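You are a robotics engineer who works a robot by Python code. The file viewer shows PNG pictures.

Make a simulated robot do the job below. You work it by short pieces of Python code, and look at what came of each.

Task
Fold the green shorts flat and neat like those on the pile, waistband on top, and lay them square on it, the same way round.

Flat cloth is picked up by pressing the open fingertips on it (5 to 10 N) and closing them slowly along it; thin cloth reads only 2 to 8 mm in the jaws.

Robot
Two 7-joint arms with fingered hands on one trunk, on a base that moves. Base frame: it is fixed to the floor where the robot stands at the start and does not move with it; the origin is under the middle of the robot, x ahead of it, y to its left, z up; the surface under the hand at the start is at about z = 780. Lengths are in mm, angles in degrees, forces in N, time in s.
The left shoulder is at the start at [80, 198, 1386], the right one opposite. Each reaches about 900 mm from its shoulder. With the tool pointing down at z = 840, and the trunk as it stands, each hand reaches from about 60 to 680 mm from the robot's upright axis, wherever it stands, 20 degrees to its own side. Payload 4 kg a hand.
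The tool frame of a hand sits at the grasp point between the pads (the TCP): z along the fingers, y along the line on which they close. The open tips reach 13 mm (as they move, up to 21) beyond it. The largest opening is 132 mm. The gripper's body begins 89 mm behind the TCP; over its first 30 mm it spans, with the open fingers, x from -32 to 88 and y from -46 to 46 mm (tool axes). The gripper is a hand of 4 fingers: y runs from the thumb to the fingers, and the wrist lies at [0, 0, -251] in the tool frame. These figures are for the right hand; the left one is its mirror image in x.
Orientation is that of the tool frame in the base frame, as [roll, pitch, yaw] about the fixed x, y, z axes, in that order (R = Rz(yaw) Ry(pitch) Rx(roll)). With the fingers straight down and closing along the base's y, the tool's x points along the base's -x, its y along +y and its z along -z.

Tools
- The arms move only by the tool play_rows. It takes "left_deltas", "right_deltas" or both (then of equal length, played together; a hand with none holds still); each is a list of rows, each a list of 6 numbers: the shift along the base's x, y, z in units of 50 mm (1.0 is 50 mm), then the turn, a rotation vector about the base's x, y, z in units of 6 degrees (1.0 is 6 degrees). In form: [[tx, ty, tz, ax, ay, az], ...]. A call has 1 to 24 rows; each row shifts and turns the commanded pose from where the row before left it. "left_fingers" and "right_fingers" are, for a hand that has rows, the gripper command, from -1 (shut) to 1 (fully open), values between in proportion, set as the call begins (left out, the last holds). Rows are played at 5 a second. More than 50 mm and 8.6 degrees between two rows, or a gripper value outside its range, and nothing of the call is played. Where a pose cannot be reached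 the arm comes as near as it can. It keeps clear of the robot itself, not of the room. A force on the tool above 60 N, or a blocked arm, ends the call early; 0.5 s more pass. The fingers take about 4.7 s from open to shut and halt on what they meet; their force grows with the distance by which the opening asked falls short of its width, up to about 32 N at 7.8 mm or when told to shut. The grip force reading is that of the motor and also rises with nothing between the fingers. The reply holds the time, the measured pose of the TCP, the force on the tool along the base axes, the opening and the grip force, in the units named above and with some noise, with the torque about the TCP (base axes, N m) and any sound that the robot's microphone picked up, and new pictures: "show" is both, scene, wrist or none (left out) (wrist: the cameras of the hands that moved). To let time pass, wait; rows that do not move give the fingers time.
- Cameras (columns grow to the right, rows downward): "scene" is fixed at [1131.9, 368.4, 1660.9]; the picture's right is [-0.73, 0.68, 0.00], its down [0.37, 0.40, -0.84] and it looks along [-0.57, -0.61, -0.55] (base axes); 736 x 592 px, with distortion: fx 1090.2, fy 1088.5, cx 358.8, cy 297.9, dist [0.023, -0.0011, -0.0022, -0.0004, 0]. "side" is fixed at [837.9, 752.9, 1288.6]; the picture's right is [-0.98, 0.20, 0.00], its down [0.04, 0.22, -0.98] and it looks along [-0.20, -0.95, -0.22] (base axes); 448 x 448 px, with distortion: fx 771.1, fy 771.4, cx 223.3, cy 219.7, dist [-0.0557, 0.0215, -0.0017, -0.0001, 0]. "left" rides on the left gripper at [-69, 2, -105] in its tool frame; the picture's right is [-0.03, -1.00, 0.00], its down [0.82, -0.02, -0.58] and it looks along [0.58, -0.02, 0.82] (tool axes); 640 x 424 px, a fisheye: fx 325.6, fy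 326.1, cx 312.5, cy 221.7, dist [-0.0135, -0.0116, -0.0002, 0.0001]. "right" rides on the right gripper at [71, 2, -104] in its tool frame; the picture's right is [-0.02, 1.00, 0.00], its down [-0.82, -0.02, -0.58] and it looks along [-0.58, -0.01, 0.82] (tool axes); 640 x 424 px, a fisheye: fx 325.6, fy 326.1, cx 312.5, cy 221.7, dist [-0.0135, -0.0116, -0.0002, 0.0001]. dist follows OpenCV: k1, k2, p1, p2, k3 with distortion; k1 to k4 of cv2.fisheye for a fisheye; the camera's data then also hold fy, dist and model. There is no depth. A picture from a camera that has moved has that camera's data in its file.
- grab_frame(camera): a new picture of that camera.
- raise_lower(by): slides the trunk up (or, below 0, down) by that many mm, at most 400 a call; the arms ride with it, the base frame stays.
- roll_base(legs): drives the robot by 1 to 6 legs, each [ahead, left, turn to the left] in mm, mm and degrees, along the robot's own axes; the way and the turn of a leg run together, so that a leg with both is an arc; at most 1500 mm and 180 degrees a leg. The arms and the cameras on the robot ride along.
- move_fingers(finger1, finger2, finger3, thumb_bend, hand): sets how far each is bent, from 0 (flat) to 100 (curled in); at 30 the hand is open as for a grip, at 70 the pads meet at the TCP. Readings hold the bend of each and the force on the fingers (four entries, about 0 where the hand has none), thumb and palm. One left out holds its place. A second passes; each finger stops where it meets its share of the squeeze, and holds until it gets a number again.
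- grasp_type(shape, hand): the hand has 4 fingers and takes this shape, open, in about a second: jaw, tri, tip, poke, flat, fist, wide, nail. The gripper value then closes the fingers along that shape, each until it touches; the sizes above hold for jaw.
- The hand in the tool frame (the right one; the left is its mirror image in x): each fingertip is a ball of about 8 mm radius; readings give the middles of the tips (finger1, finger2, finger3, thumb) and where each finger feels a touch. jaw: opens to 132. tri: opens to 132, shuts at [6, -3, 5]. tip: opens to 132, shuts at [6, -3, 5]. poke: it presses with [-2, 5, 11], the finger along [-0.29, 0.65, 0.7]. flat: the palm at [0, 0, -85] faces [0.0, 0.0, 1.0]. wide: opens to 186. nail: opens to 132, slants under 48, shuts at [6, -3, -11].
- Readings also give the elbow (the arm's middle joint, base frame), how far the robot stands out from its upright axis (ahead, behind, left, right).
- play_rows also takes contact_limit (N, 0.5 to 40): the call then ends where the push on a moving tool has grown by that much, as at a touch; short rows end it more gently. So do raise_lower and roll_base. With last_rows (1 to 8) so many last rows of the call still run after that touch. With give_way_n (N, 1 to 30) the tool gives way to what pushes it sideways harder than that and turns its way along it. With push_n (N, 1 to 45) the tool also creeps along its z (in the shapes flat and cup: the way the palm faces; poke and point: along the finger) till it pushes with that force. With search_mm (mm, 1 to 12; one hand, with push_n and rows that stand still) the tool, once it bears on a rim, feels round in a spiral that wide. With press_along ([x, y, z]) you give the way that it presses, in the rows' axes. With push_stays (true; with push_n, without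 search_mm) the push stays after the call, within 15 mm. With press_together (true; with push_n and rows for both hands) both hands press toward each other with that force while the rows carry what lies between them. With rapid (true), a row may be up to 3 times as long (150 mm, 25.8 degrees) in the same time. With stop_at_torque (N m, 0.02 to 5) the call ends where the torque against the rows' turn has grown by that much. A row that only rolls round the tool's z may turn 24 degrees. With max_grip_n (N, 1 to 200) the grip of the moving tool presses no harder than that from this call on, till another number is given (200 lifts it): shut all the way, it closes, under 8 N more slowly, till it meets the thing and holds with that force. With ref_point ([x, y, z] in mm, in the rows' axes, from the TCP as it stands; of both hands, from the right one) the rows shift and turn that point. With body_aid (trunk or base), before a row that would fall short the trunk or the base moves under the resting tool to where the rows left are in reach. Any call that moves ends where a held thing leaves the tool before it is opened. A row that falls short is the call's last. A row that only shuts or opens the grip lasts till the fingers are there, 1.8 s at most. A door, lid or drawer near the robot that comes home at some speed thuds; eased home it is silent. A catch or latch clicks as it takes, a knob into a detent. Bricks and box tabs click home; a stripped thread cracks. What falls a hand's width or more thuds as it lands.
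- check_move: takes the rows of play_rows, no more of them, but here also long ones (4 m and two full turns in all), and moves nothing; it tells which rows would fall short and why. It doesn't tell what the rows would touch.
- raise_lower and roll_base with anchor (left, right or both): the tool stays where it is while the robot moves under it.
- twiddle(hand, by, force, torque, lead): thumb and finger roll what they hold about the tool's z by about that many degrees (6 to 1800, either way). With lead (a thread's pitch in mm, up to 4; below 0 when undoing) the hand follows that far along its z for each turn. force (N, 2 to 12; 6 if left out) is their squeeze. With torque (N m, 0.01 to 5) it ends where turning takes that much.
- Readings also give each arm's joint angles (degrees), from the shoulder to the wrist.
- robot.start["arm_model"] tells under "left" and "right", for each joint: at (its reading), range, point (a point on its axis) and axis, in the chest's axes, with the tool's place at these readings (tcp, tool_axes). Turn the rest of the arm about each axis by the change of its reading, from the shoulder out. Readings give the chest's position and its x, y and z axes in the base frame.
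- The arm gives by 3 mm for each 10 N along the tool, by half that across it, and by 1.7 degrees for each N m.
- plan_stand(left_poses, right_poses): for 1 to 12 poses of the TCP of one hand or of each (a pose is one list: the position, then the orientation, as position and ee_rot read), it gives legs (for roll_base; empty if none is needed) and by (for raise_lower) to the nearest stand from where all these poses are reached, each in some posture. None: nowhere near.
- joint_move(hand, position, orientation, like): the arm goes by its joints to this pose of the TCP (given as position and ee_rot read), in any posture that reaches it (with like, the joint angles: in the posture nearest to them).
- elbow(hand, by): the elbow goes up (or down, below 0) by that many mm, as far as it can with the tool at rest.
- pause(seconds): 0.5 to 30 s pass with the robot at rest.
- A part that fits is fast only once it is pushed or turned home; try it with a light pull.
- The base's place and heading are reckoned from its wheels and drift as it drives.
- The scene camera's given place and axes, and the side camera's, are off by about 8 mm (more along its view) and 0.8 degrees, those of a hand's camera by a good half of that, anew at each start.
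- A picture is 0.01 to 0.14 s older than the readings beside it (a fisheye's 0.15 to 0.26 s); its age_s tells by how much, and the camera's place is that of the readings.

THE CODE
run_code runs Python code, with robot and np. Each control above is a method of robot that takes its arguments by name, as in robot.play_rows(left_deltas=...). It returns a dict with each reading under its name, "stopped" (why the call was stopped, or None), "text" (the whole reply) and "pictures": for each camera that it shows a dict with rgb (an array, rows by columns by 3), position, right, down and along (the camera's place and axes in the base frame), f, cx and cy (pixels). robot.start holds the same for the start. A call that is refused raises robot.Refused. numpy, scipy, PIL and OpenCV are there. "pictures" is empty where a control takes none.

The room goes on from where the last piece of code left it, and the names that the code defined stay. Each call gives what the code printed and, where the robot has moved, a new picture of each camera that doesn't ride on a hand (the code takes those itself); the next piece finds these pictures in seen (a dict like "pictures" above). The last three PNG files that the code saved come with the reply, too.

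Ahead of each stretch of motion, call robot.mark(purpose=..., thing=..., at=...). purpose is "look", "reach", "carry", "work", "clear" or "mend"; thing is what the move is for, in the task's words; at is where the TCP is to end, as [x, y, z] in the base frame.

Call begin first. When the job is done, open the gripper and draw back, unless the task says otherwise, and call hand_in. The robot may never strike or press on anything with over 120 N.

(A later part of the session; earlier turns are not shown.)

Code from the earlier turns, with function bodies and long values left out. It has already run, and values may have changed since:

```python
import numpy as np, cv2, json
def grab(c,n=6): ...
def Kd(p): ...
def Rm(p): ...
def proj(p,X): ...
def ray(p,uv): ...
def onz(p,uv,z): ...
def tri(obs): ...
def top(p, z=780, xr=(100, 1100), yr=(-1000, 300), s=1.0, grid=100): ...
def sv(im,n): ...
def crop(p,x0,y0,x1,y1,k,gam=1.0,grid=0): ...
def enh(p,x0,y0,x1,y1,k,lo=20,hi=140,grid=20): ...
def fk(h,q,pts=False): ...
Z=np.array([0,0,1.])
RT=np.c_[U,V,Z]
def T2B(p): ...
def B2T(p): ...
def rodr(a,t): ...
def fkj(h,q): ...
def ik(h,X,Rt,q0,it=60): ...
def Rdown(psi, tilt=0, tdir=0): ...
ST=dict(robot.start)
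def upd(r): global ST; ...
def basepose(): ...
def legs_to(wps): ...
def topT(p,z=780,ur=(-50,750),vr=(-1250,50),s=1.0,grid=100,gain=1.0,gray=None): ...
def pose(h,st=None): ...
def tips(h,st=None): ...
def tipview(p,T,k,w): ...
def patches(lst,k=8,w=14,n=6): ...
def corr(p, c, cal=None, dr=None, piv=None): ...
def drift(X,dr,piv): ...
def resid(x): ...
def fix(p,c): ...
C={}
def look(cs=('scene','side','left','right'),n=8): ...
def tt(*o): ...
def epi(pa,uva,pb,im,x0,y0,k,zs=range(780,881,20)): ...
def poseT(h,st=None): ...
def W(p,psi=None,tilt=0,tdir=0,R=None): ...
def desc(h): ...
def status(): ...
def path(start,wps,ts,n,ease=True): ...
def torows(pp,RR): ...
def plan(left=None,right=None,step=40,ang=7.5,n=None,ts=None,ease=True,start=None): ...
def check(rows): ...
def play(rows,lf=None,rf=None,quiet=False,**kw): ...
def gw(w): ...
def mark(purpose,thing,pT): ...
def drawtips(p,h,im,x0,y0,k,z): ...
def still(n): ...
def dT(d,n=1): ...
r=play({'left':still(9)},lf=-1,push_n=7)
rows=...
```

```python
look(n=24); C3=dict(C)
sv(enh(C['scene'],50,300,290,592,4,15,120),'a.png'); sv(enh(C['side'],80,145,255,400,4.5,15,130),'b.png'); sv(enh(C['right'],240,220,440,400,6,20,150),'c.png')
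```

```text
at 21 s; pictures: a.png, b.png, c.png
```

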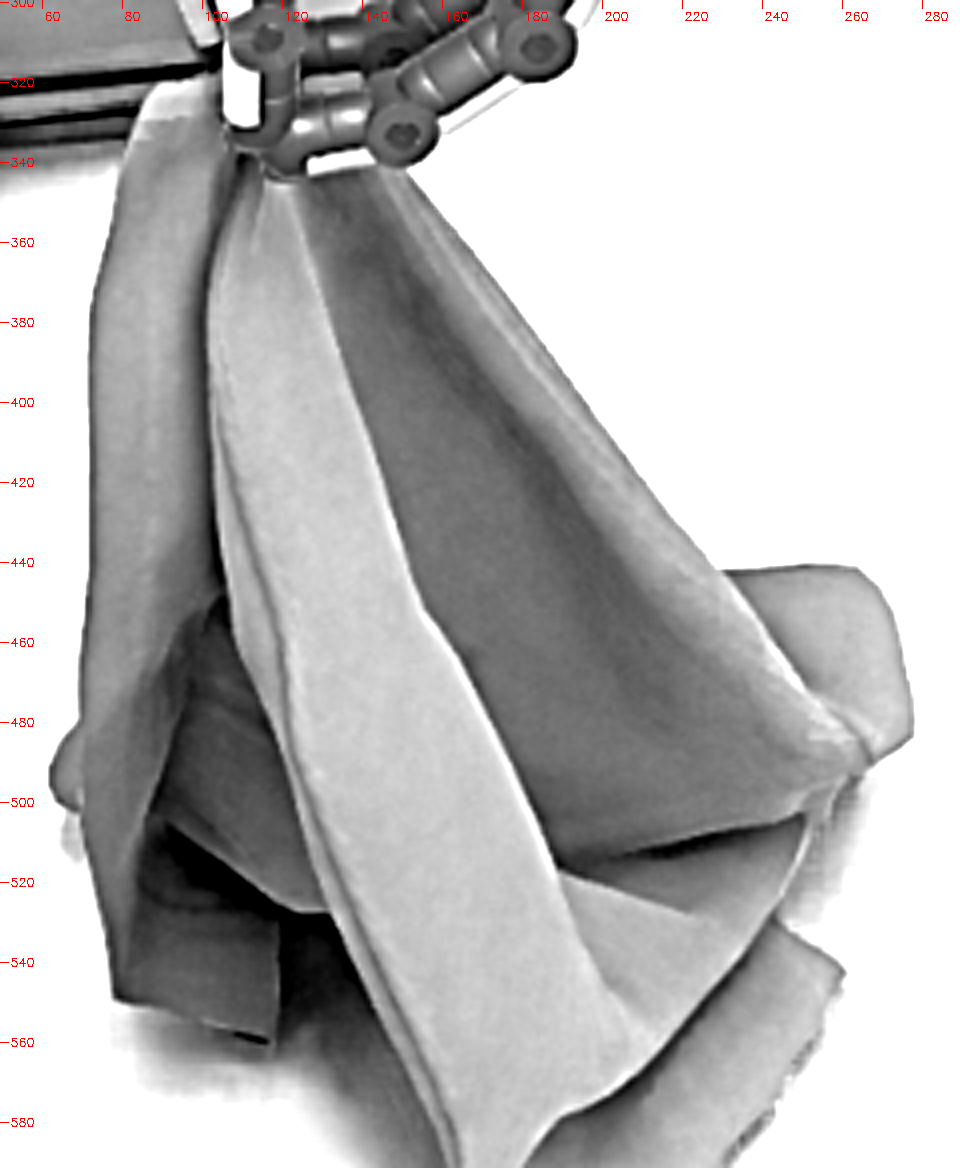

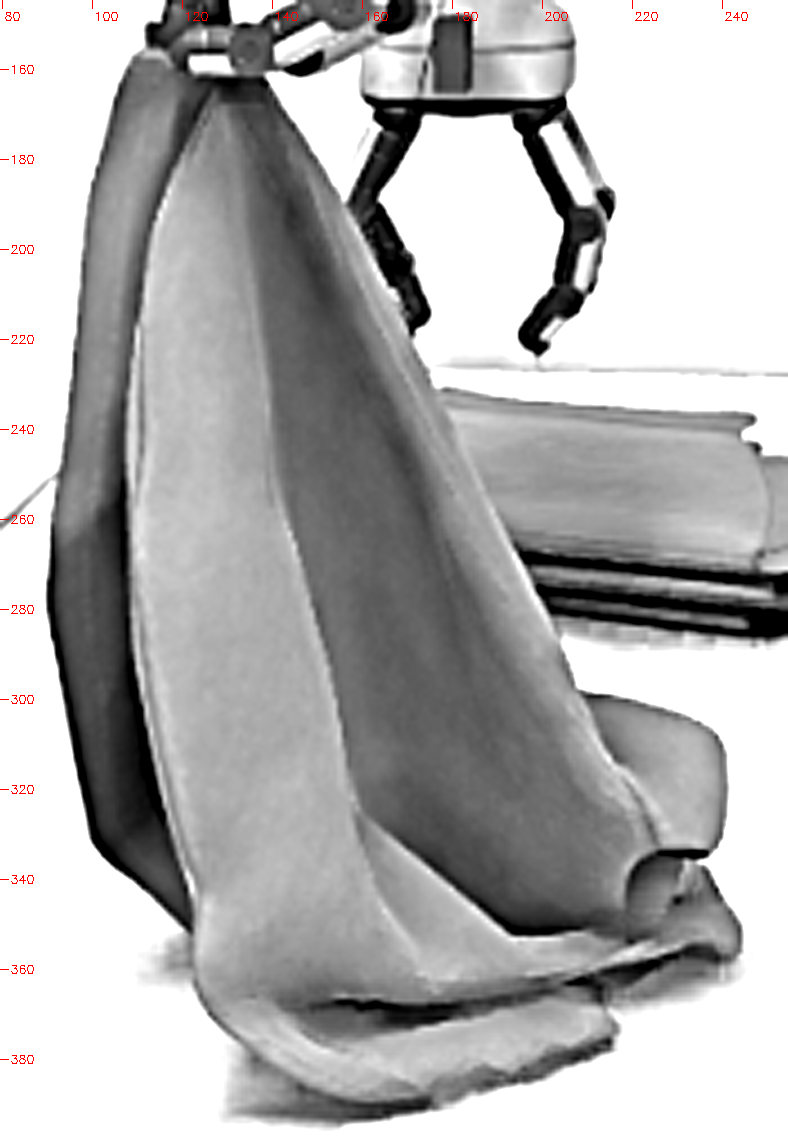

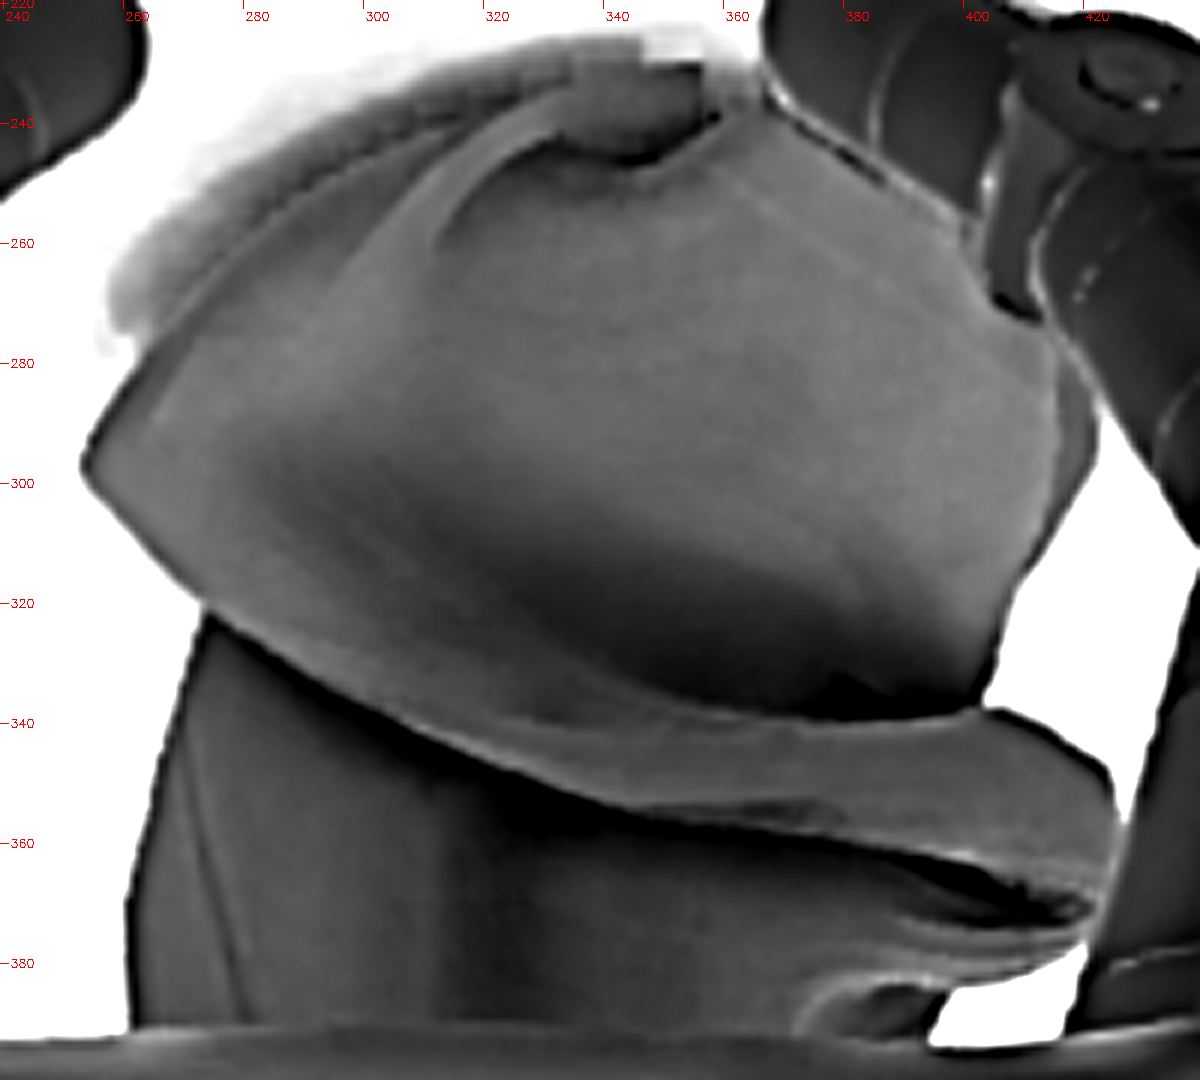

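```python
S,D,R3,L3=C3['scene'],C3['side'],C3['right'],C3['left']
print('bend',tt((S,(78,549)),(D,(100,331))))
print('corner on z',[B2T(onz(S,[(116,560)],z))[0].round(0).tolist() for z in (780,800,820,840)])
print([proj(D,onz(S,[(116,560)],z))[0].round(0).tolist() for z in (780,800,820,840)])
print('shadow edge',tt((S,(72,480)),(D,(92,265))))
print('right bulge',tt((S,(62,493)),(R3,(253,297))))
print('hem corner',tt((S,(261,542)),(D,(217,374))))
print('hem 2',B2T(onz(R3,[(356,230)],785)).round(0))
im=enh(R3,240,220,440,400,5,20,150)
for uv in [(78,549),(116,560),(118,526)]: epi(S,[uv],R3,im,240,220,5)
sv(im,'a.png'); sv(enh(S,60,470,170,592,9,5,70),'b.png')
```

```text
bend ([483.0, -266.0, 843.0], [0.6, 0.6])
corner on z [[445.0, -298.0, 780.0], [447.0, -279.0, 800.0], [449.0, -259.0, 820.0], [452.0, -239.0, 840.0]]
[[129.0, 361.0], [125.0, 355.0], [120.0, 348.0], [115.0, 340.0]]
shadow edge ([480.0, -233.0, 962.0], [0.8, 0.8])
right bulge ([480.0, -386.0, 816.0], [0.3, 0.3])
hem corner ([295.0, -253.0, 786.0], [0.4, 0.4])
hem 2 [[ 360. -459.  785.]]
at 21 s; pictures: a.png, b.png
```

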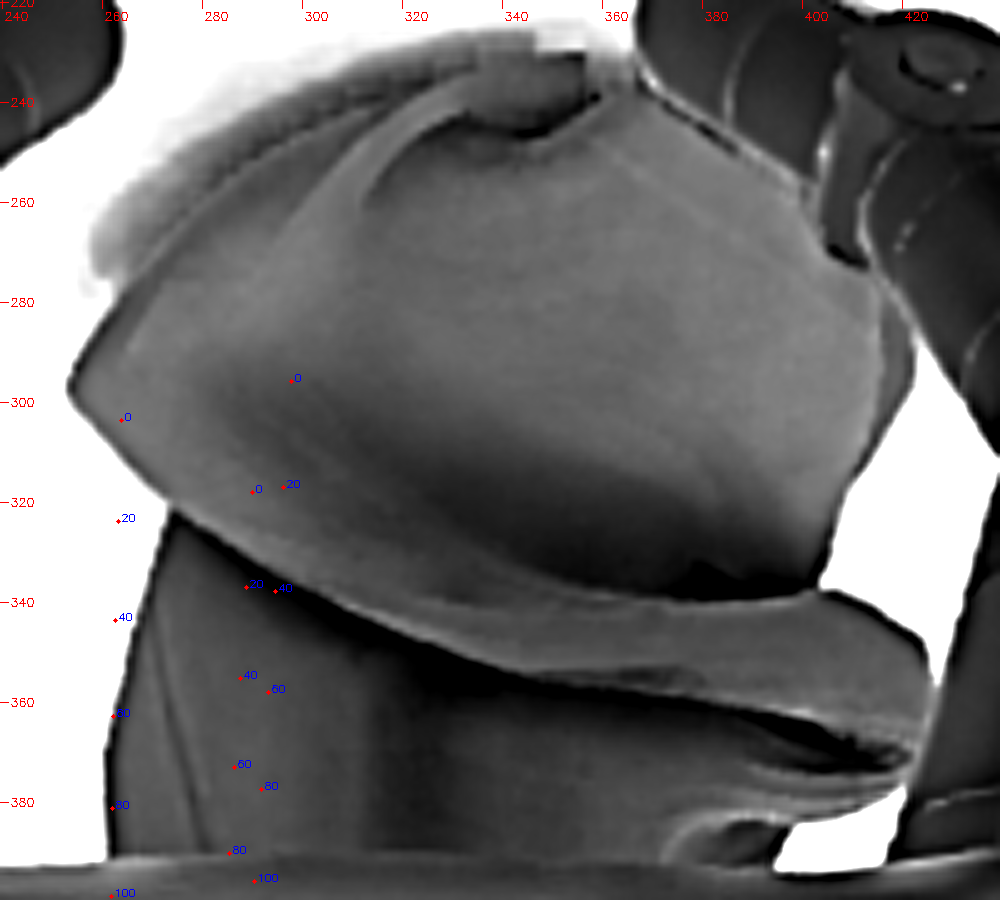

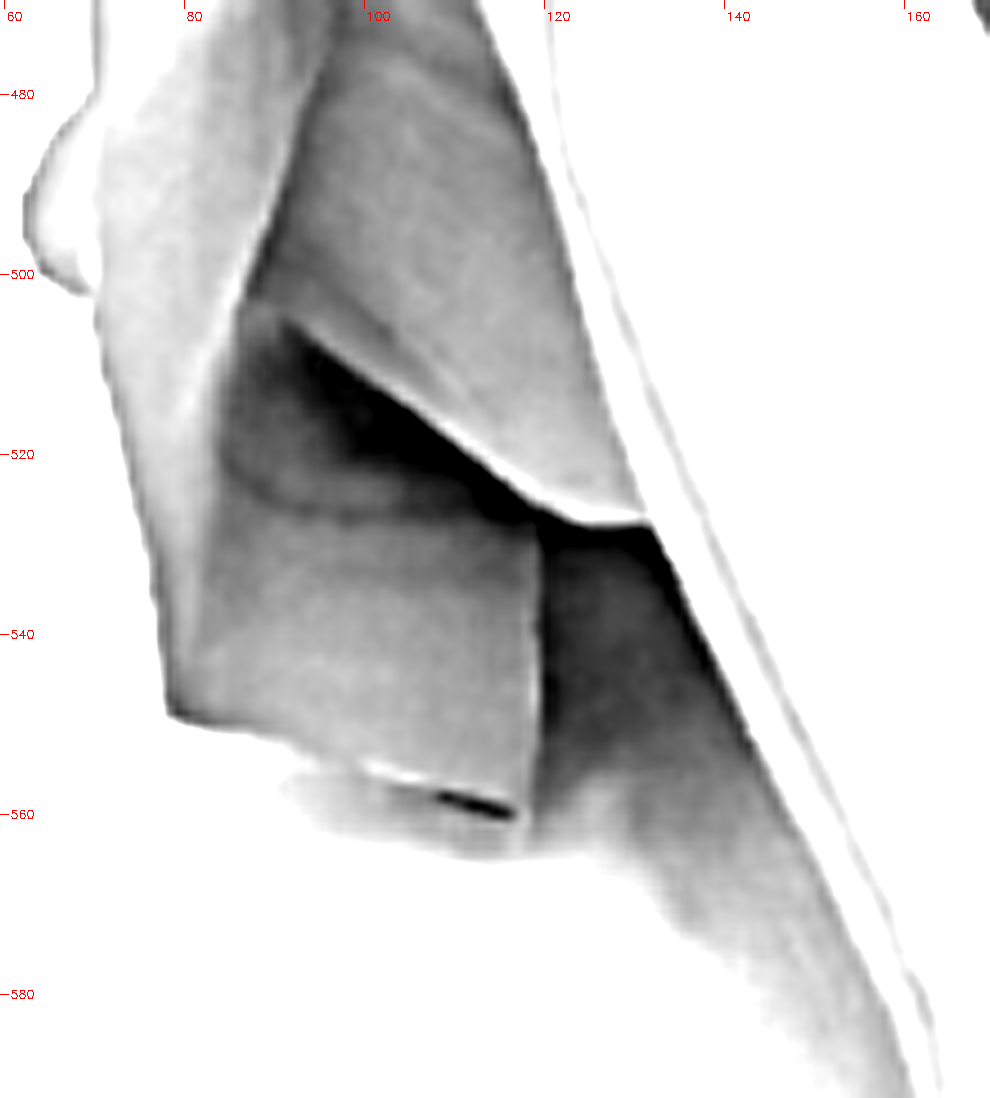

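```python
def chest():
    return np.array(ST['chest position'],float), np.array(ST['chest axes'],float).T
def ikT(h,w,q0=None,base=None,cz=None,it=80):
    # base: (u,v,heading in T)
    if base is None:
        cp,cR=chest(); cp=B2T(cp); cR=RT.T@cR
    else:
        cR=rodr(Z,np.radians(base[2])); cp=np.array([base[0],base[1],1386.])+cR@[2,0,0]
    if cz: cp[2]=cz
    return ik(h,cR.T@(w[0]-cp),cR.T@w[1],q0 if q0 is not None else ST[h+'_joint angles'],it)
for tl,td in ((30,0),(45,0),(60,0),(45,-30),(60,-45),(80,-60)):
  for u in (400,450,500):
    s=''
    for z in (1350,1400,1450):
        q,e,a=ikT('left',W([u,-220,z],135,tl,td)); s+='  %s %.0f %.0f'%(q.round().astype(int).tolist(),e,a)
    print(tl,td,u,s)
```

```text
30 0 400   [-12, 5, 93, 54, 107, 162, -170] 83 29  [-10, 42, 93, 4, 121, 138, -170] 112 12  [-9, 47, 93, 4, 121, 139, -170] 108 14
30 0 450   [-8, 36, 93, 4, 127, 131, -170] 74 8  [-8, 41, 93, 4, 125, 133, -170] 72 10  [-8, 45, 93, 4, 125, 135, -170] 69 12
30 0 500   [-6, 35, 93, 4, 132, 126, -170] 36 6  [-6, 40, 93, 4, 130, 128, -170] 36 8  [-6, 44, 93, 4, 129, 130, -170] 37 11
45 0 400   [-9, -22, 93, 83, 128, 126, -170] 40 10  [-9, -12, 93, 78, 126, 129, -170] 55 14  [-8, 2, 93, 67, 125, 132, -170] 69 16
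45 0 450   [-7, -7, 93, 64, 130, 124, -170] 31 8  [-7, 4, 93, 56, 128, 127, -170] 44 10  [-8, 22, 93, 39, 127, 130, -170] 59 11
45 0 500   [-5, 7, 93, 45, 134, 121, -170] 18 4  [-6, 20, 93, 34, 132, 123, -170] 29 6  [-6, 42, 93, 9, 132, 123, -170] 37 5
60 0 400   [-7, -30, 93, 93, 135, 116, -170] 8 2  [-8, -21, 93, 90, 131, 120, -170] 22 6  [-8, -11, 93, 84, 130, 123, -170] 35 9
60 0 450   [-5, -18, 93, 79, 138, 114, -170] 2 0  [-6, -9, 93, 74, 134, 118, -170] 13 4  [-7, 1, 93, 68, 132, 121, -170] 23 6
60 0 500   [-4, -9, 93, 64, 143, 106, -167] 0 0  [-4, 1, 93, 59, 139, 114, -170] 2 1  [-5, 12, 93, 51, 136, 117, -170] 10 3
45 -30 400   [10, -11, 93, 73, 159, 138, -170] 24 8  [12, 4, 93, 70, 147, 162, -170] 34 18  [14, 14, 93, 62, 151, 162, -170] 25 17
45 -30 450   [9, 1, 93, 56, 159, 133, -170] 17 6  [9, 11, 93, 49, 158, 137, -170] 21 7  [10, 24, 93, 38, 158, 140, -170] 25 8
45 -30 500   [8, 13, 93, 36, 162, 126, -170] 9 3  [8, 24, 93, 28, 161, 129, -170] 12 4  [8, 45, 93, 4, 161, 127, -170] 21 3
60 -45 400   [18, 26, 34, 113, 162, 162, -170] 18 5  [18, 23, 55, 95, 162, 162, -170] 18 5  [18, 26, 68, 79, 162, 162, -170] 18 5
60 -45 450   [17, 61, -24, 136, 162, 162, -170] 19 4  [17, 46, 19, 108, 162, 162, -170] 12 4  [17, 45, 39, 90, 162, 162, -170] 12 4
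60 -45 500   [15, 66, -24, 135, 162, 158, -170] 69 8  [15, 71, -24, 122, 162, 158, -170] 16 5  [16, 62, 10, 100, 162, 162, -170] 20 3
80 -60 400   [13, 39, 12, 131, 162, 162, -151] 65 24  [12, 64, -24, 145, 162, 162, -147] 65 24  [11, 64, -12, 138, 162, 162, -145] 67 23
80 -60 450   [11, 38, 35, 118, 162, 162, -147] 150 23  [11, 40, 34, 116, 162, 162, -146] 120 22  [10, 70, -16, 139, 162, 162, -143] 95 22
80 -60 500   [10, 55, 3, 136, 162, 162, -145] 173 22  [11, 83, -14, 145, 162, 160, -143] 261 33  [9, 66, -1, 132, 162, 162, -141] 151 21
at 21 s; pictures: none, as the robot has not moved
```

```python
def ikpath(h,wps,q0=None,start=None,base=None,cz=None,n=10):
    q=np.array(q0 if q0 is not None else ST[h+'_joint angles']); a=start or poseT(h); worst=(0,0)
    for w in wps:
        pp,RR=path(a,[w],[0,1],n,False)
        for p,R in zip(pp[1:],RR[1:].as_matrix()):
            q,e,an=ikT(h,(p,R),q,base,cz,25); worst=(max(worst[0],e),max(worst[1],an))
        a=w
    return q,worst,(e,an)
print('right at corner')
for tl in (45,70,90):
    s=''
    for td in (0,20,40,60,90):
        q,w,e=ikpath('right',[W([400,-300,1060],270+td,tl,td)],n=6); s+=' td%d %s %.0f/%.0f'%(td,q[4:].round().astype(int).tolist(),*e)
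    print(tl,s)
print('left high')
for tl in (60,85):
    s=''
    for td in (-45,-30,-15,0,45,90,120):
        q,w,e=ikpath('left',[W([430,-220,1420],320+td,tl,td)],n=6); s+=' td%d %s %.0f/%.0f'%(td,q[4:].round().astype(int).tolist(),*e)
    print(tl,s)
```

```text
right at corner
45  td0 [118, 101, 9] 0/0 td20 [140, 91, -10] 0/0 td40 [162, 89, -36] 0/0 td60 [162, 118, -66] 10/4 td90 [162, 149, -112] 125/5
70  td0 [102, 75, 38] 0/0 td20 [136, 51, 18] 0/0 td40 [162, 57, -15] 18/6 td60 [162, 84, -38] 53/20 td90 [162, 156, -97] 534/53
90  td0 [76, 65, 67] 0/0 td20 [99, 28, 66] 0/0 td40 [162, 6, 15] 18/6 td60 [102, -55, 108] 0/0 td90 [162, 145, -77] 267/37
left high
60  td-45 [162, 162, -34] 9/4 td-30 [162, 148, -18] 0/0 td-15 [143, 144, -11] 0/0 td0 [120, 142, -4] 0/0 td45 [61, 143, 19] 0/0 td90 [32, 162, 45] 28/9 td120 [31, 162, 62] 90/26
85  td-45 [162, 152, -6] 80/16 td-30 [162, 138, 1] 28/9 td-15 [162, 122, 9] 1/0 td0 [144, 100, 20] 0/0 td45 [68, 108, 42] 0/0 td90 [7, 158, 33] 0/0 td120 [-24, 162, 6] 297/48
at 21 s; pictures: none, as the robot has not moved
```

```python
rows=plan(left=[W([440,-220,1280],280,55,-12),W([450,-220,1420],295,66,-25)],right=[W([370,-560,1010],255,25,40),W([330,-470,1080],228,58,48)],step=30)
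check(rows)
print(ikpath('left',[W([440,-220,1280],280,55,-12),W([450,-220,1420],295,66,-25)]))
print(ikpath('right',[W([370,-560,1010],255,25,40),W([330,-470,1080],228,58,48)]))
```

```text
13 rows; right hand would fall short: row 9, 10, 11, 12, 13 (row 9: joint 5 at its end (1 is at the shoulder); short by 7.0 mm and 3.0 degrees; another posture of the arm reaches the last pose; with body_aid the robot looks for a place from which the rows are in reach)
left fingertips at the last pose, as now bent (base frame): [[785.0, -339.0, 1402.0], [774.0, -364.0, 1426.0], [785.0, -358.0, 1435.0], [791.0, -335.0, 1408.0]]
right fingertips at the last pose, as now bent (base frame): [[572.0, -524.0, 1062.0], [588.0, -515.0, 1092.0], [618.0, -566.0, 1093.0], [602.0, -576.0, 1062.0]]
(array([ 13.75938932,  24.91358909,  49.03346124, 100.89369506,
       162.        , 142.13594922,  -9.04635911]), (np.float64(0.3741449620700186), np.float64(0.05734755903813711)), (np.float64(0.09427674161467178), np.float64(0.029693272149240273)))
(array([ -1.46559356,   2.91858157,  -2.93594546, 145.        ,
       162.        , 131.73722558,  15.80252966]), (np.float64(97.49277073671757), np.float64(11.79341065584766)), (np.float64(29.731117395903816), np.float64(11.79341065584766)))
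at 21 s; pictures: scene, side
```

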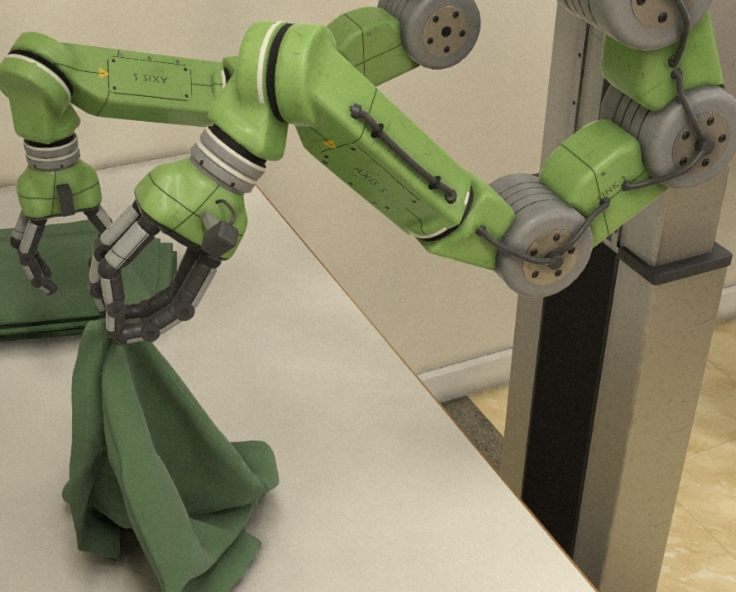

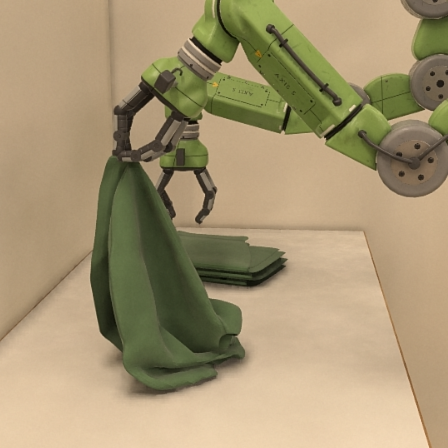

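```python
rows=plan(left=[W([440,-220,1280],280,55,-10),W([450,-220,1420],297,66,-22)],right=[W([385,-550,1010],265,25,20),W([350,-470,1070],255,55,22)],step=30)
check(rows)
mark('work','green shorts',[450,-220,1420])
play(rows); print(ST['left_fingertips'])
look(n=12); C4=dict(C); sv(crop(C['left'],0,0,640,424,2,0.7),'a.png'); sv(crop(C['right'],0,0,640,424,2,0.7),'b.png')
```

```text
11 rows; every row is in reach
left fingertips at the last pose, as now bent (base frame): [[785.0, -339.0, 1402.0], [775.0, -364.0, 1426.0], [785.0, -358.0, 1435.0], [790.0, -335.0, 1408.0]]
right fingertips at the last pose, as now bent (base frame): [[594.0, -551.0, 1038.0], [605.0, -521.0, 1056.0], [635.0, -555.0, 1095.0], [624.0, -585.0, 1078.0]]
left joints allow a turn about the tool's z of: [160.0, -180.0]
right joints allow a turn about the tool's z of: [160.0, -170.0]
t 24.0 stopped None base [-133. -397.] 0.2 chest z 1382.0
left T[450.6, -219.4, 1420.1] x=[0.04, -0.72, 0.69] z=[0.85, -0.34, -0.41] w=0.0 gf=31.4 F=[1.8, 0.3, -1.4] ff=[0.0, 0.1, 0.0, 0.0, 0.0, 0.0] q=[12, 11, 72, 86, 164, 132, -6]
right T[350.3, -469.2, 1070.3] x=[-0.03, -0.87, -0.49] z=[0.76, 0.3, -0.58] w=43.6 gf=0.0 F=[-0.5, 0.7, -0.1] ff=[0.1, 0.0, 0.1, 0.0, 0.0, 0.0] q=[-13, -39, 41, 119, 165, 80, 6]
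[[-17.5, 6.3, 6.4], [17.7, 7.9, 4.7], [18.5, -5.6, 4.8], [-17.6, -3.2, 6.2]]
at 47 s; pictures: scene, side, a.png, b.png
```

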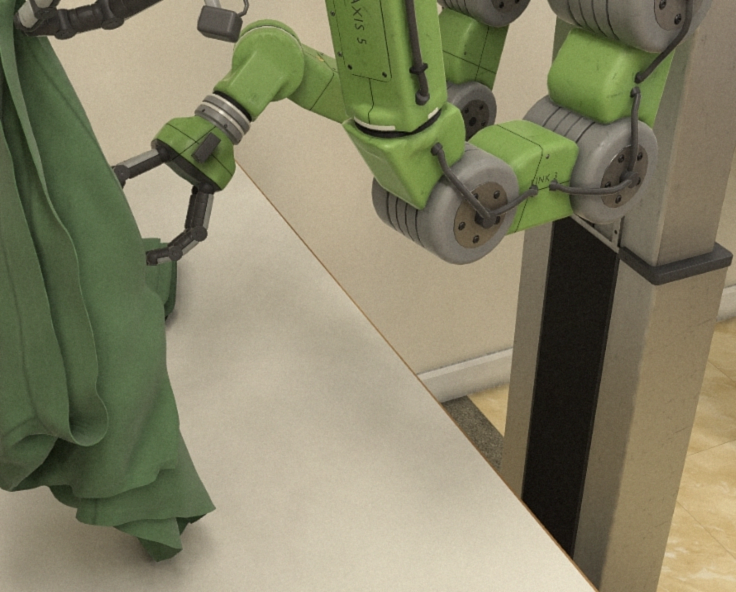

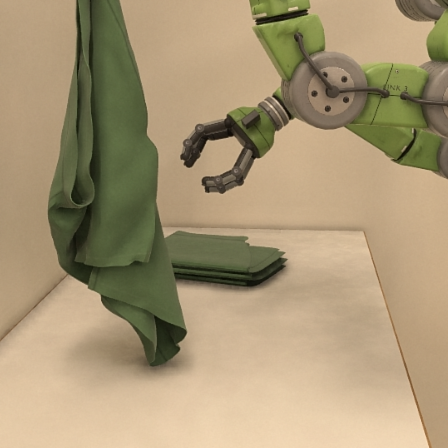

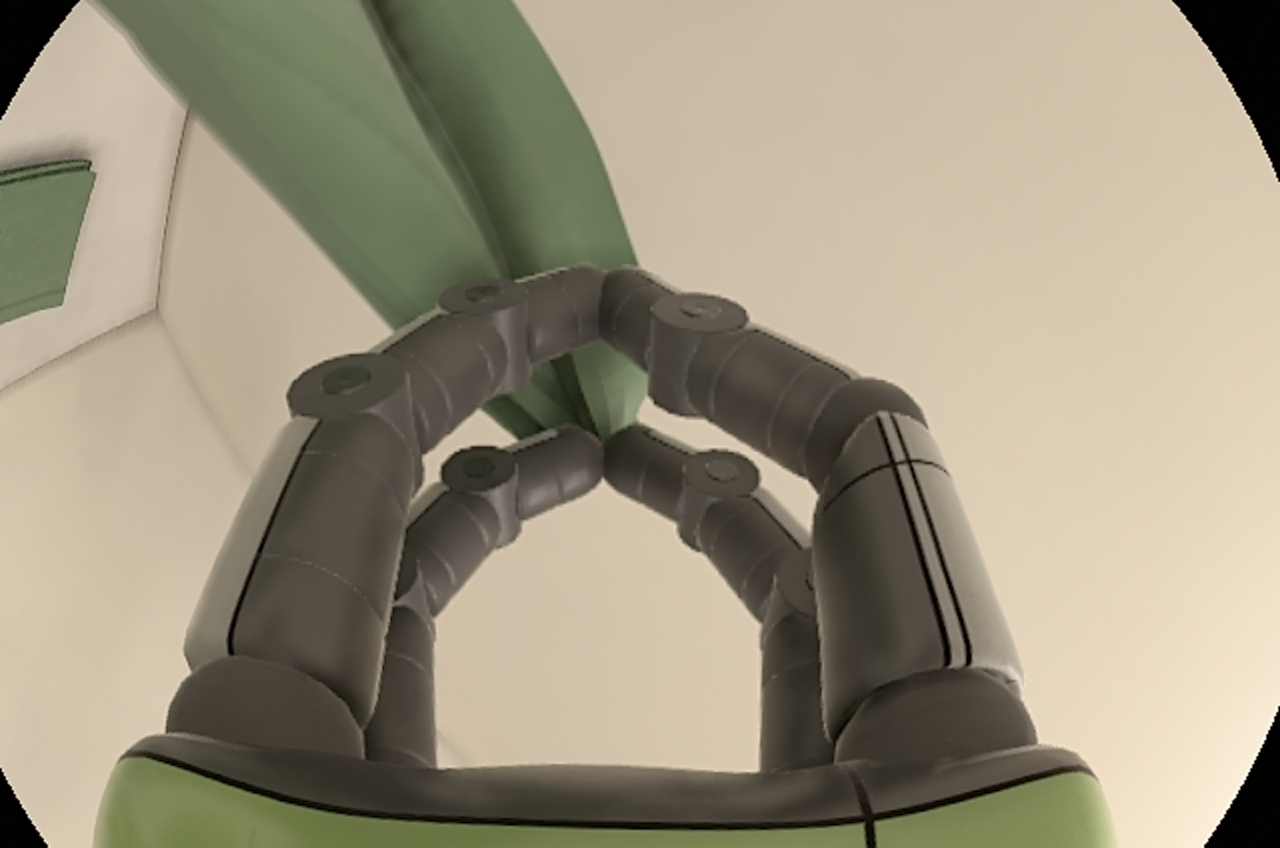

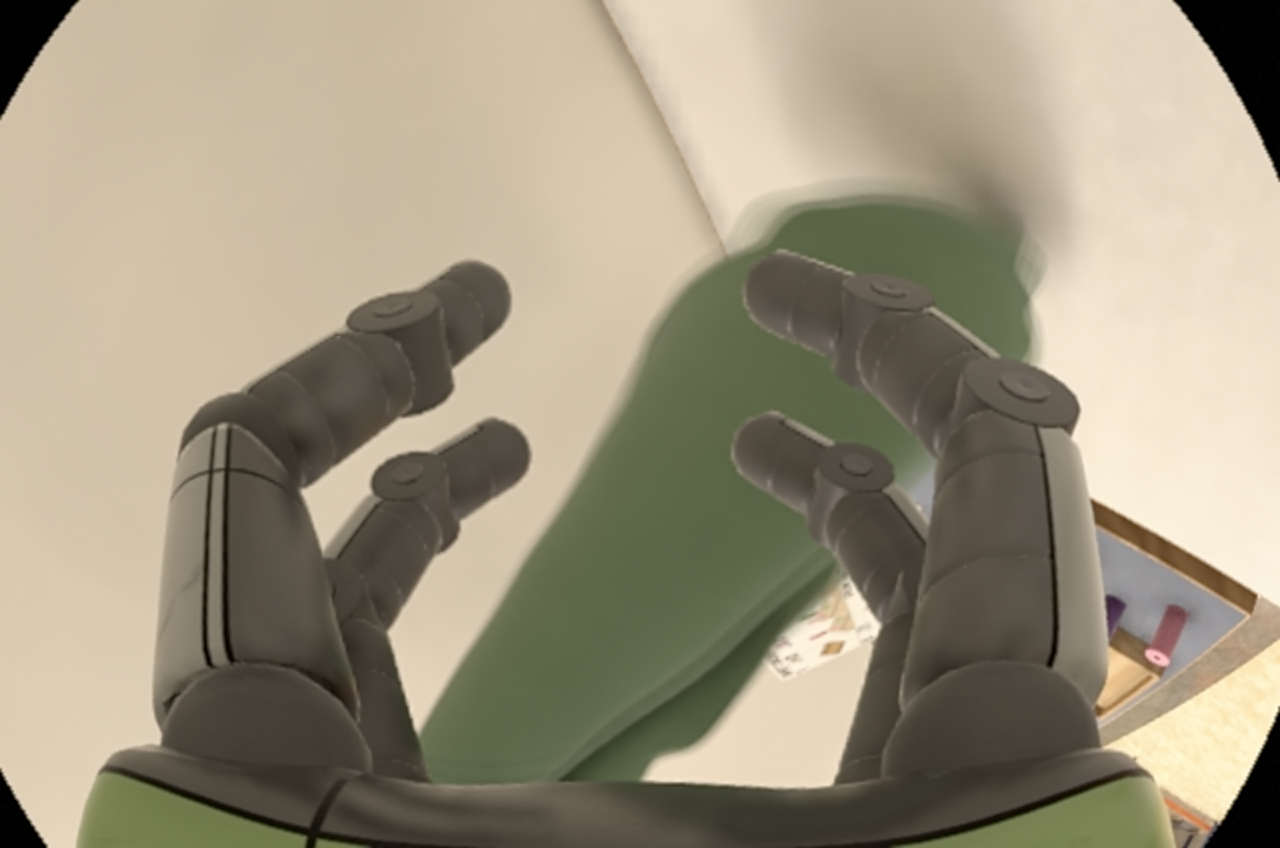

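```python
look(n=4); C4=dict(C); print(robot.grab_frame(camera='side')['taken'])
sv(enh(C['scene'],0,0,230,580,2,15,120),'a.png'); sv(enh(C['side'],30,0,200,380,3.2,15,130),'b.png')
S,D=C['scene'],C['side']
print(tt((S,(88,445)),(D,(84,206))))
sv(enh(C['right'],200,80,540,400,3.5,20,150),'c.png')
```

```text
([467.0, -152.0, 1068.0], [3.1, 3.1])
at 49 s; pictures: a.png, b.png, c.png
```

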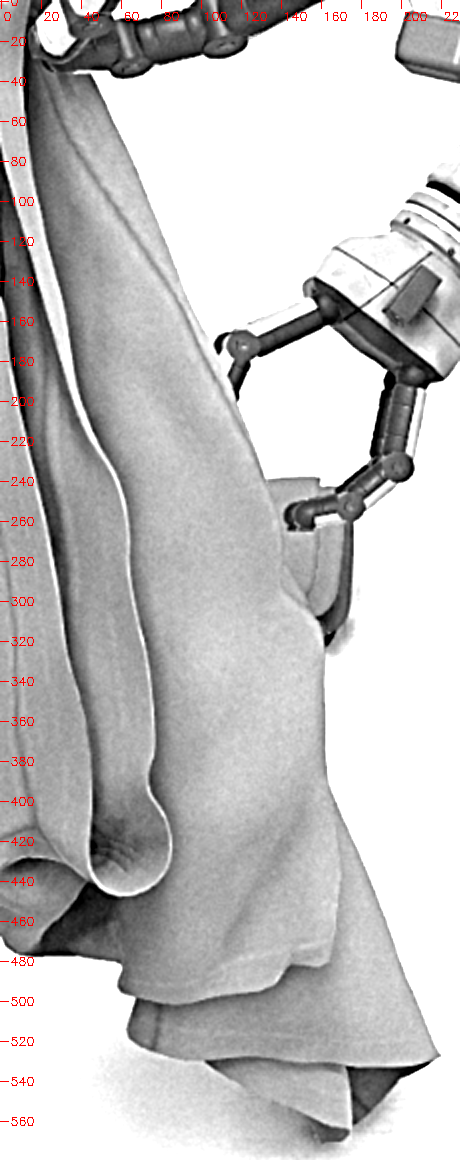

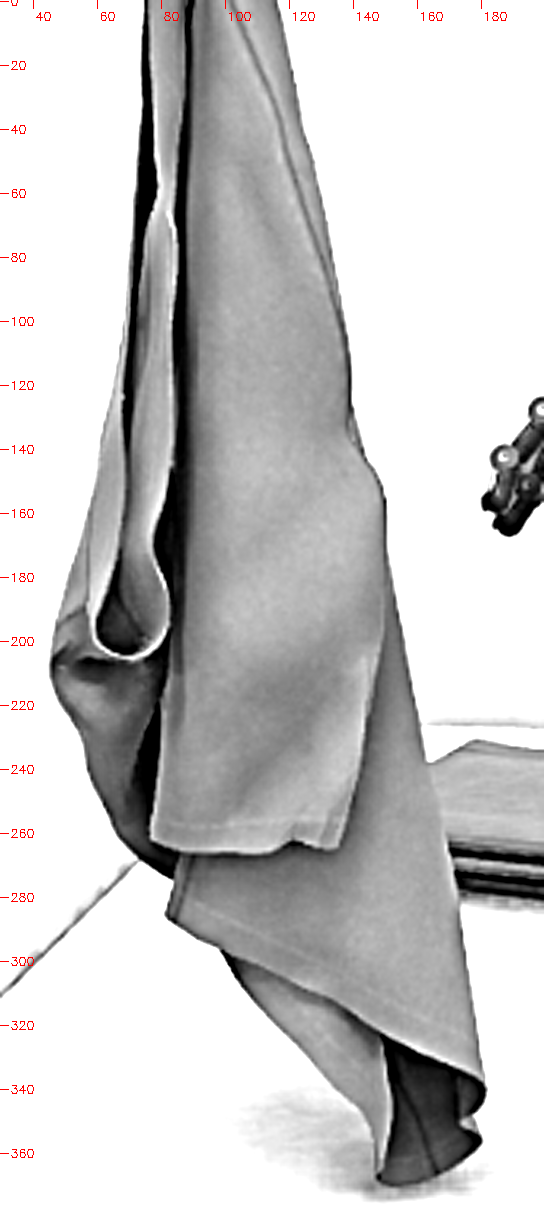

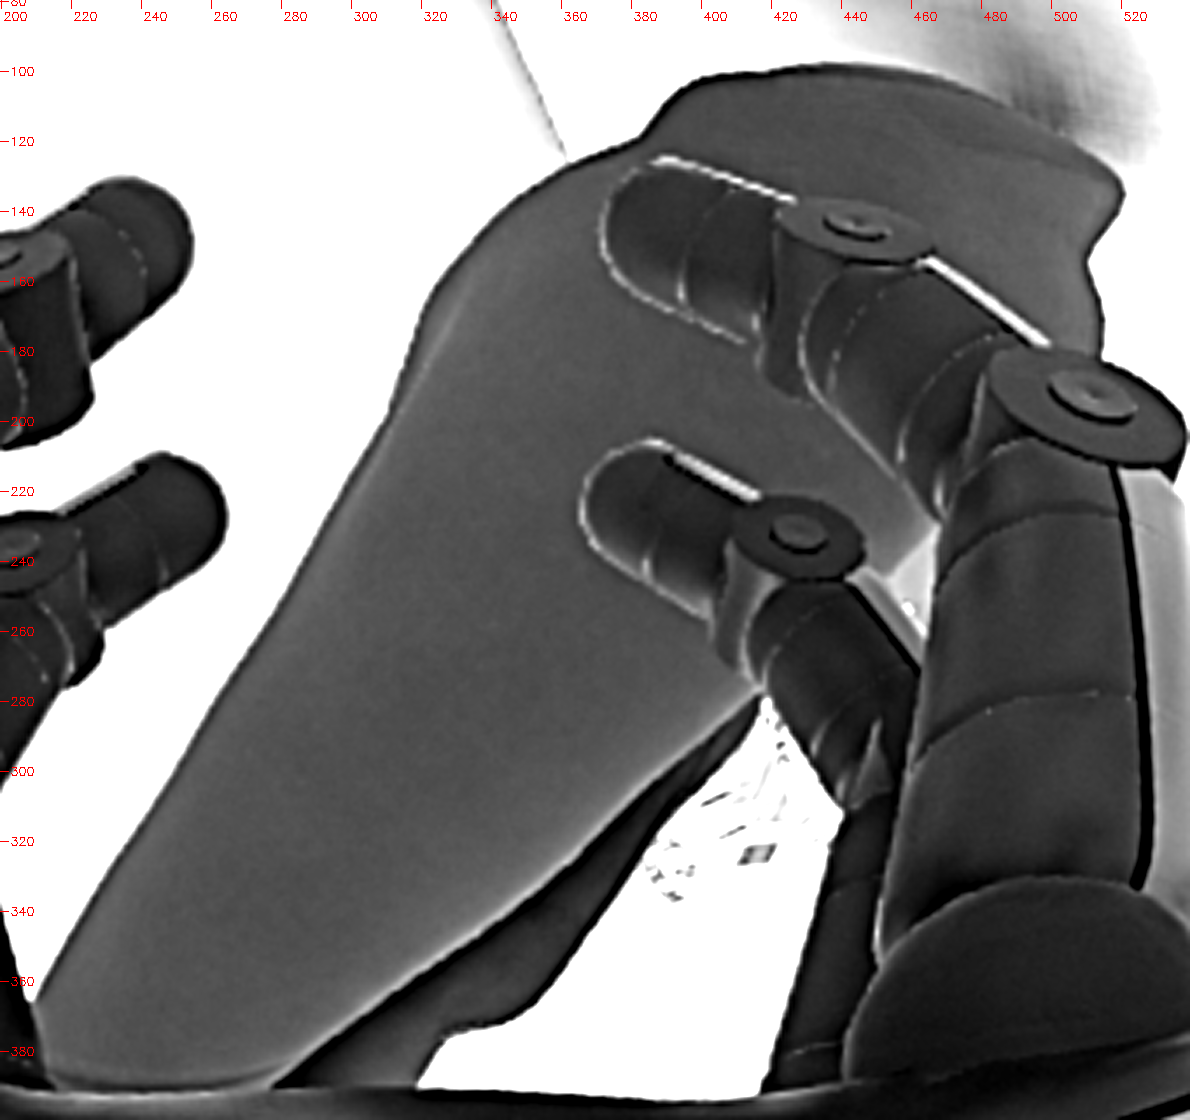

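```python
wl=[W([450,-215,1425],220,68,-15),W([450,-210,1425],143,70,-10)]
rows=plan(left=wl,ang=7)
check(rows); print(ikpath('left',wl))
for td in (70,90,105):
    w=W([430,-320,1060],td+180,85,td)
    print(td,ikT('right',w,[0,0,50,50,110,-80,0],it=150))
```

```text
27 rows; every row is in reach
left fingertips at the last pose, as now bent (base frame): [[793.0, -345.0, 1441.0], [790.0, -323.0, 1412.0], [784.0, -333.0, 1406.0], [787.0, -351.0, 1438.0]]
(array([   5.46193476,   -4.04416812,   85.72020733,   83.2762422 ,
        155.15874405,  117.47158165, -160.56182324]), (np.float64(0.058589161381347815), np.float64(0.04471517370604854)), (np.float64(0.04479399567955719), np.float64(0.0347376688370565)))
70 (array([  -5.04081327,   -3.04539911,   27.19340379,   73.671169  ,
        102.99712493,  -77.84234854, -147.12591823]), np.float64(0.002042974707226463), np.float64(0.0007760230158107301))
90 (array([  -2.34482775,   16.97341474,   19.69524818,   55.09029656,
        118.69721974, -106.25133563, -144.32891673]), np.float64(0.007993598977978267), np.float64(0.0014142574909851546))
105 (array([  -2.94147749,   40.23121074,    4.57777479,   37.11818685,
        127.88374077, -126.12271256, -144.69918754]), np.float64(0.008155154377499597), np.float64(0.001600914362983904))
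at 49 s; pictures: scene, side
```

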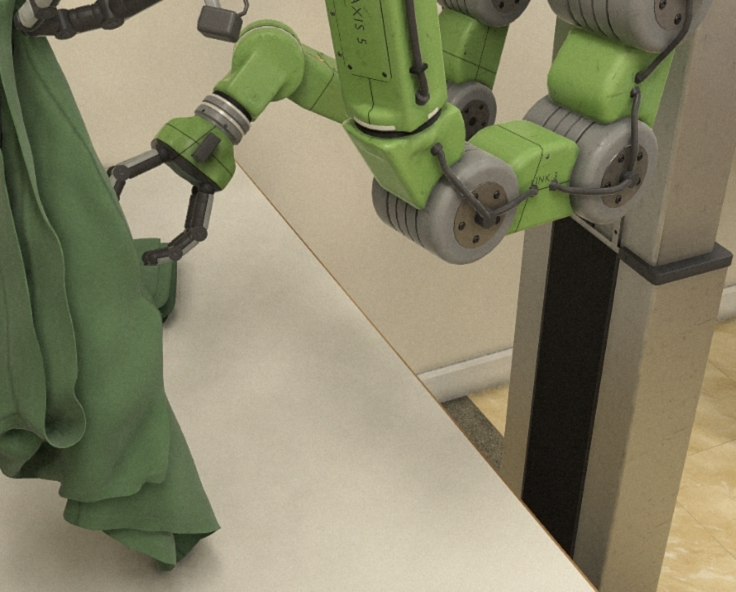

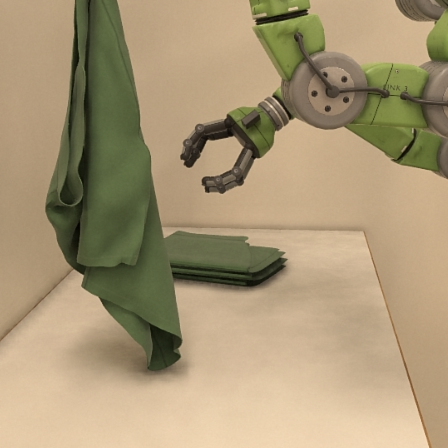

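```python
wl=[W([450,-215,1440],220,68,-15),W([450,-210,1440],141,70,-10)]
rows=plan(left=wl,ang=8,n=24)
mark('work','green shorts',[450,-210,1440])
play(rows); print(ST['left_fingertips'])
ims=[]
import time
for i in range(4):
    p=robot.grab_frame(camera='side')['pictures']['side']; ims.append(p['rgb'][:, :300])
sv(np.hstack(ims),'a.png')
look(('right',),1); sv(crop(C['right'],0,0,640,424,2,0.7),'b.png')
```

```text
left joints allow a turn about the tool's z of: [10.0, -360.0]
t 55.5 stopped None base [-133. -397.] 0.2 chest z 1380.3
left T[450.0, -210.4, 1440.5] x=[-0.22, 0.53, -0.82] z=[0.92, -0.16, -0.35] w=2.1 gf=0.0 F=[1.9, 0.1, 2.8] ff=[0.1, 0.0, 0.0, 0.1, 0.1, 0.1] q=[6, 2, 83, 83, 152, 124, -165]
right T[350.3, -469.8, 1070.5] x=[-0.03, -0.87, -0.49] z=[0.76, 0.3, -0.58] w=43.6 gf=0.0 F=[-0.2, 0.4, -0.8] ff=[0.1, 0.1, 0.0, 0.1, 0.0, 0.0] q=[-13, -39, 43, 119, 165, 80, 6]
[[-18.0, 5.8, 5.1], [19.2, 8.2, 3.8], [18.1, -5.2, 3.8], [-17.4, -5.9, 3.6]]
at 55 s; pictures: scene, side, a.png, b.png
```

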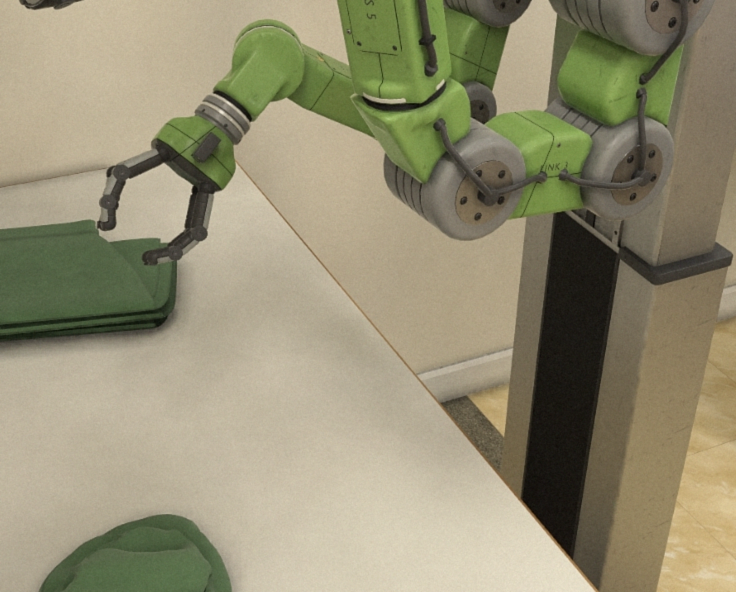

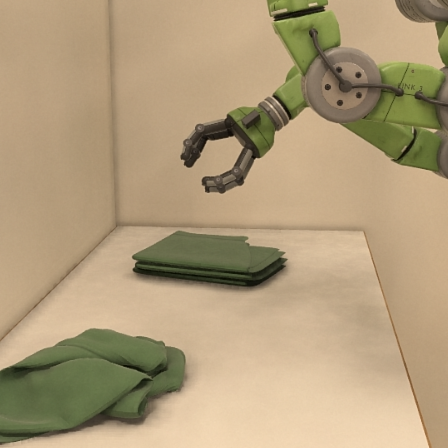

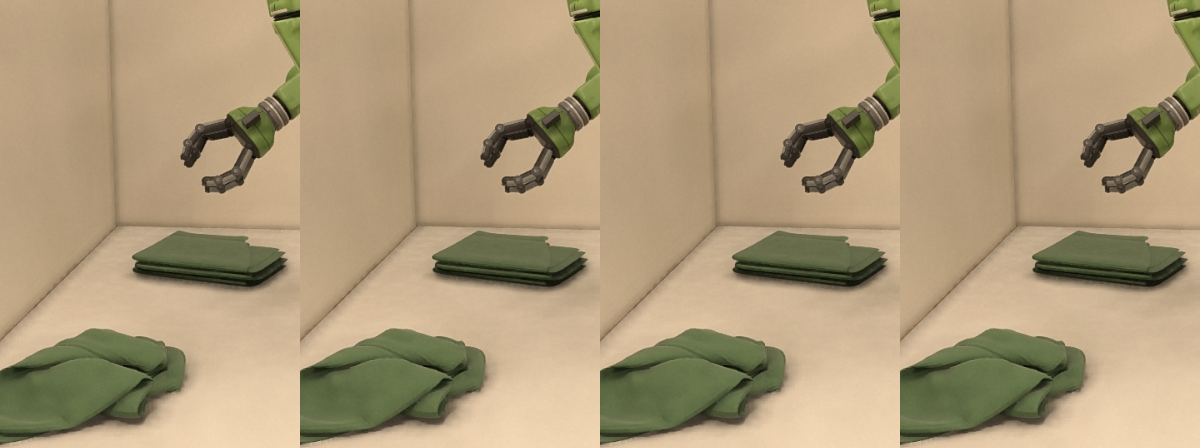

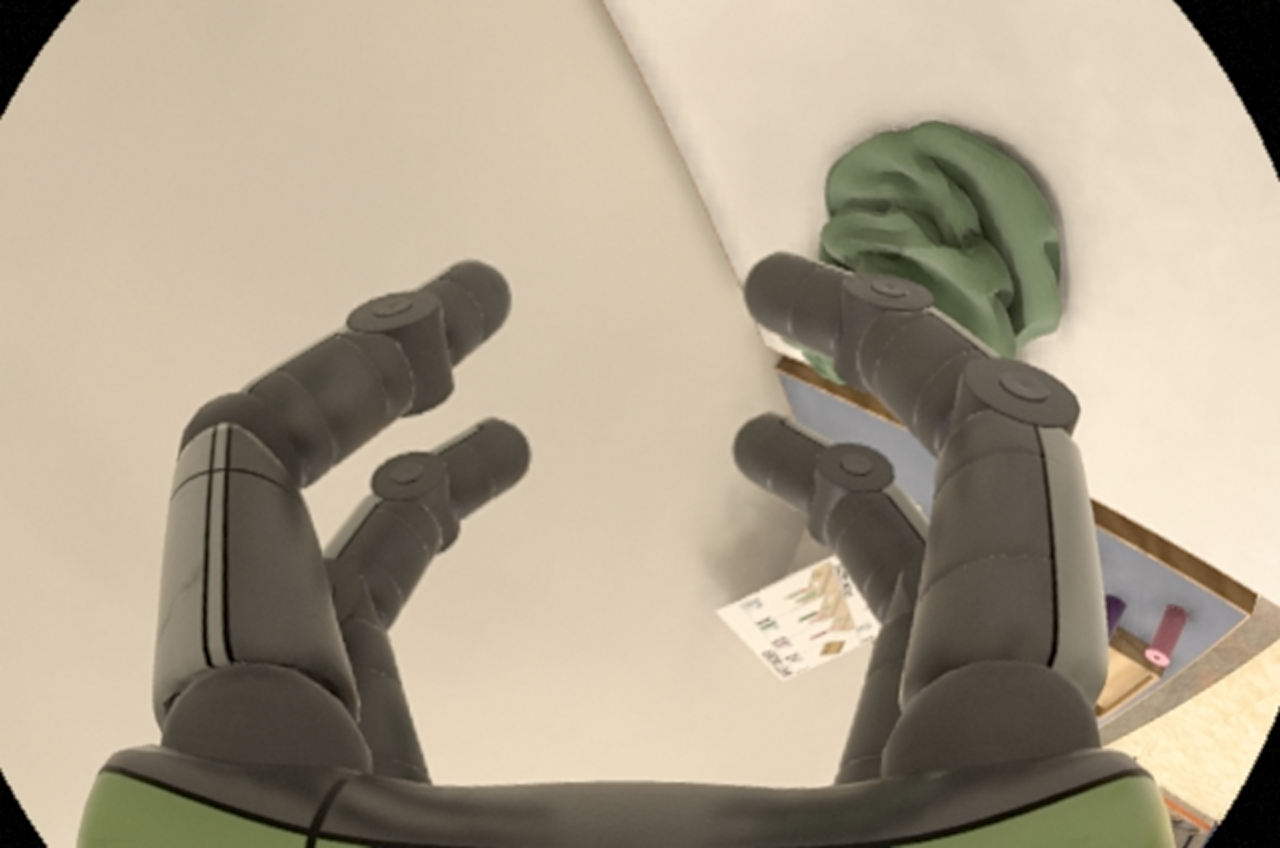

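```python
look(n=10); C5=dict(C)
sv(crop(C['left'],0,0,640,424,2,0.7),'a.png'); sv(enh(C['side'],0,310,220,448,5.5,15,140),'b.png')
sv(np.hstack([topT(C['right'],795,(200,750),(-450,100),1.2,100,gain=1.2),topT(C['side'],795,(200,750),(-450,100),1.2,100,gain=1.2)]),'c.png')
```

```text
at 55 s; pictures: a.png, b.png, c.png
```

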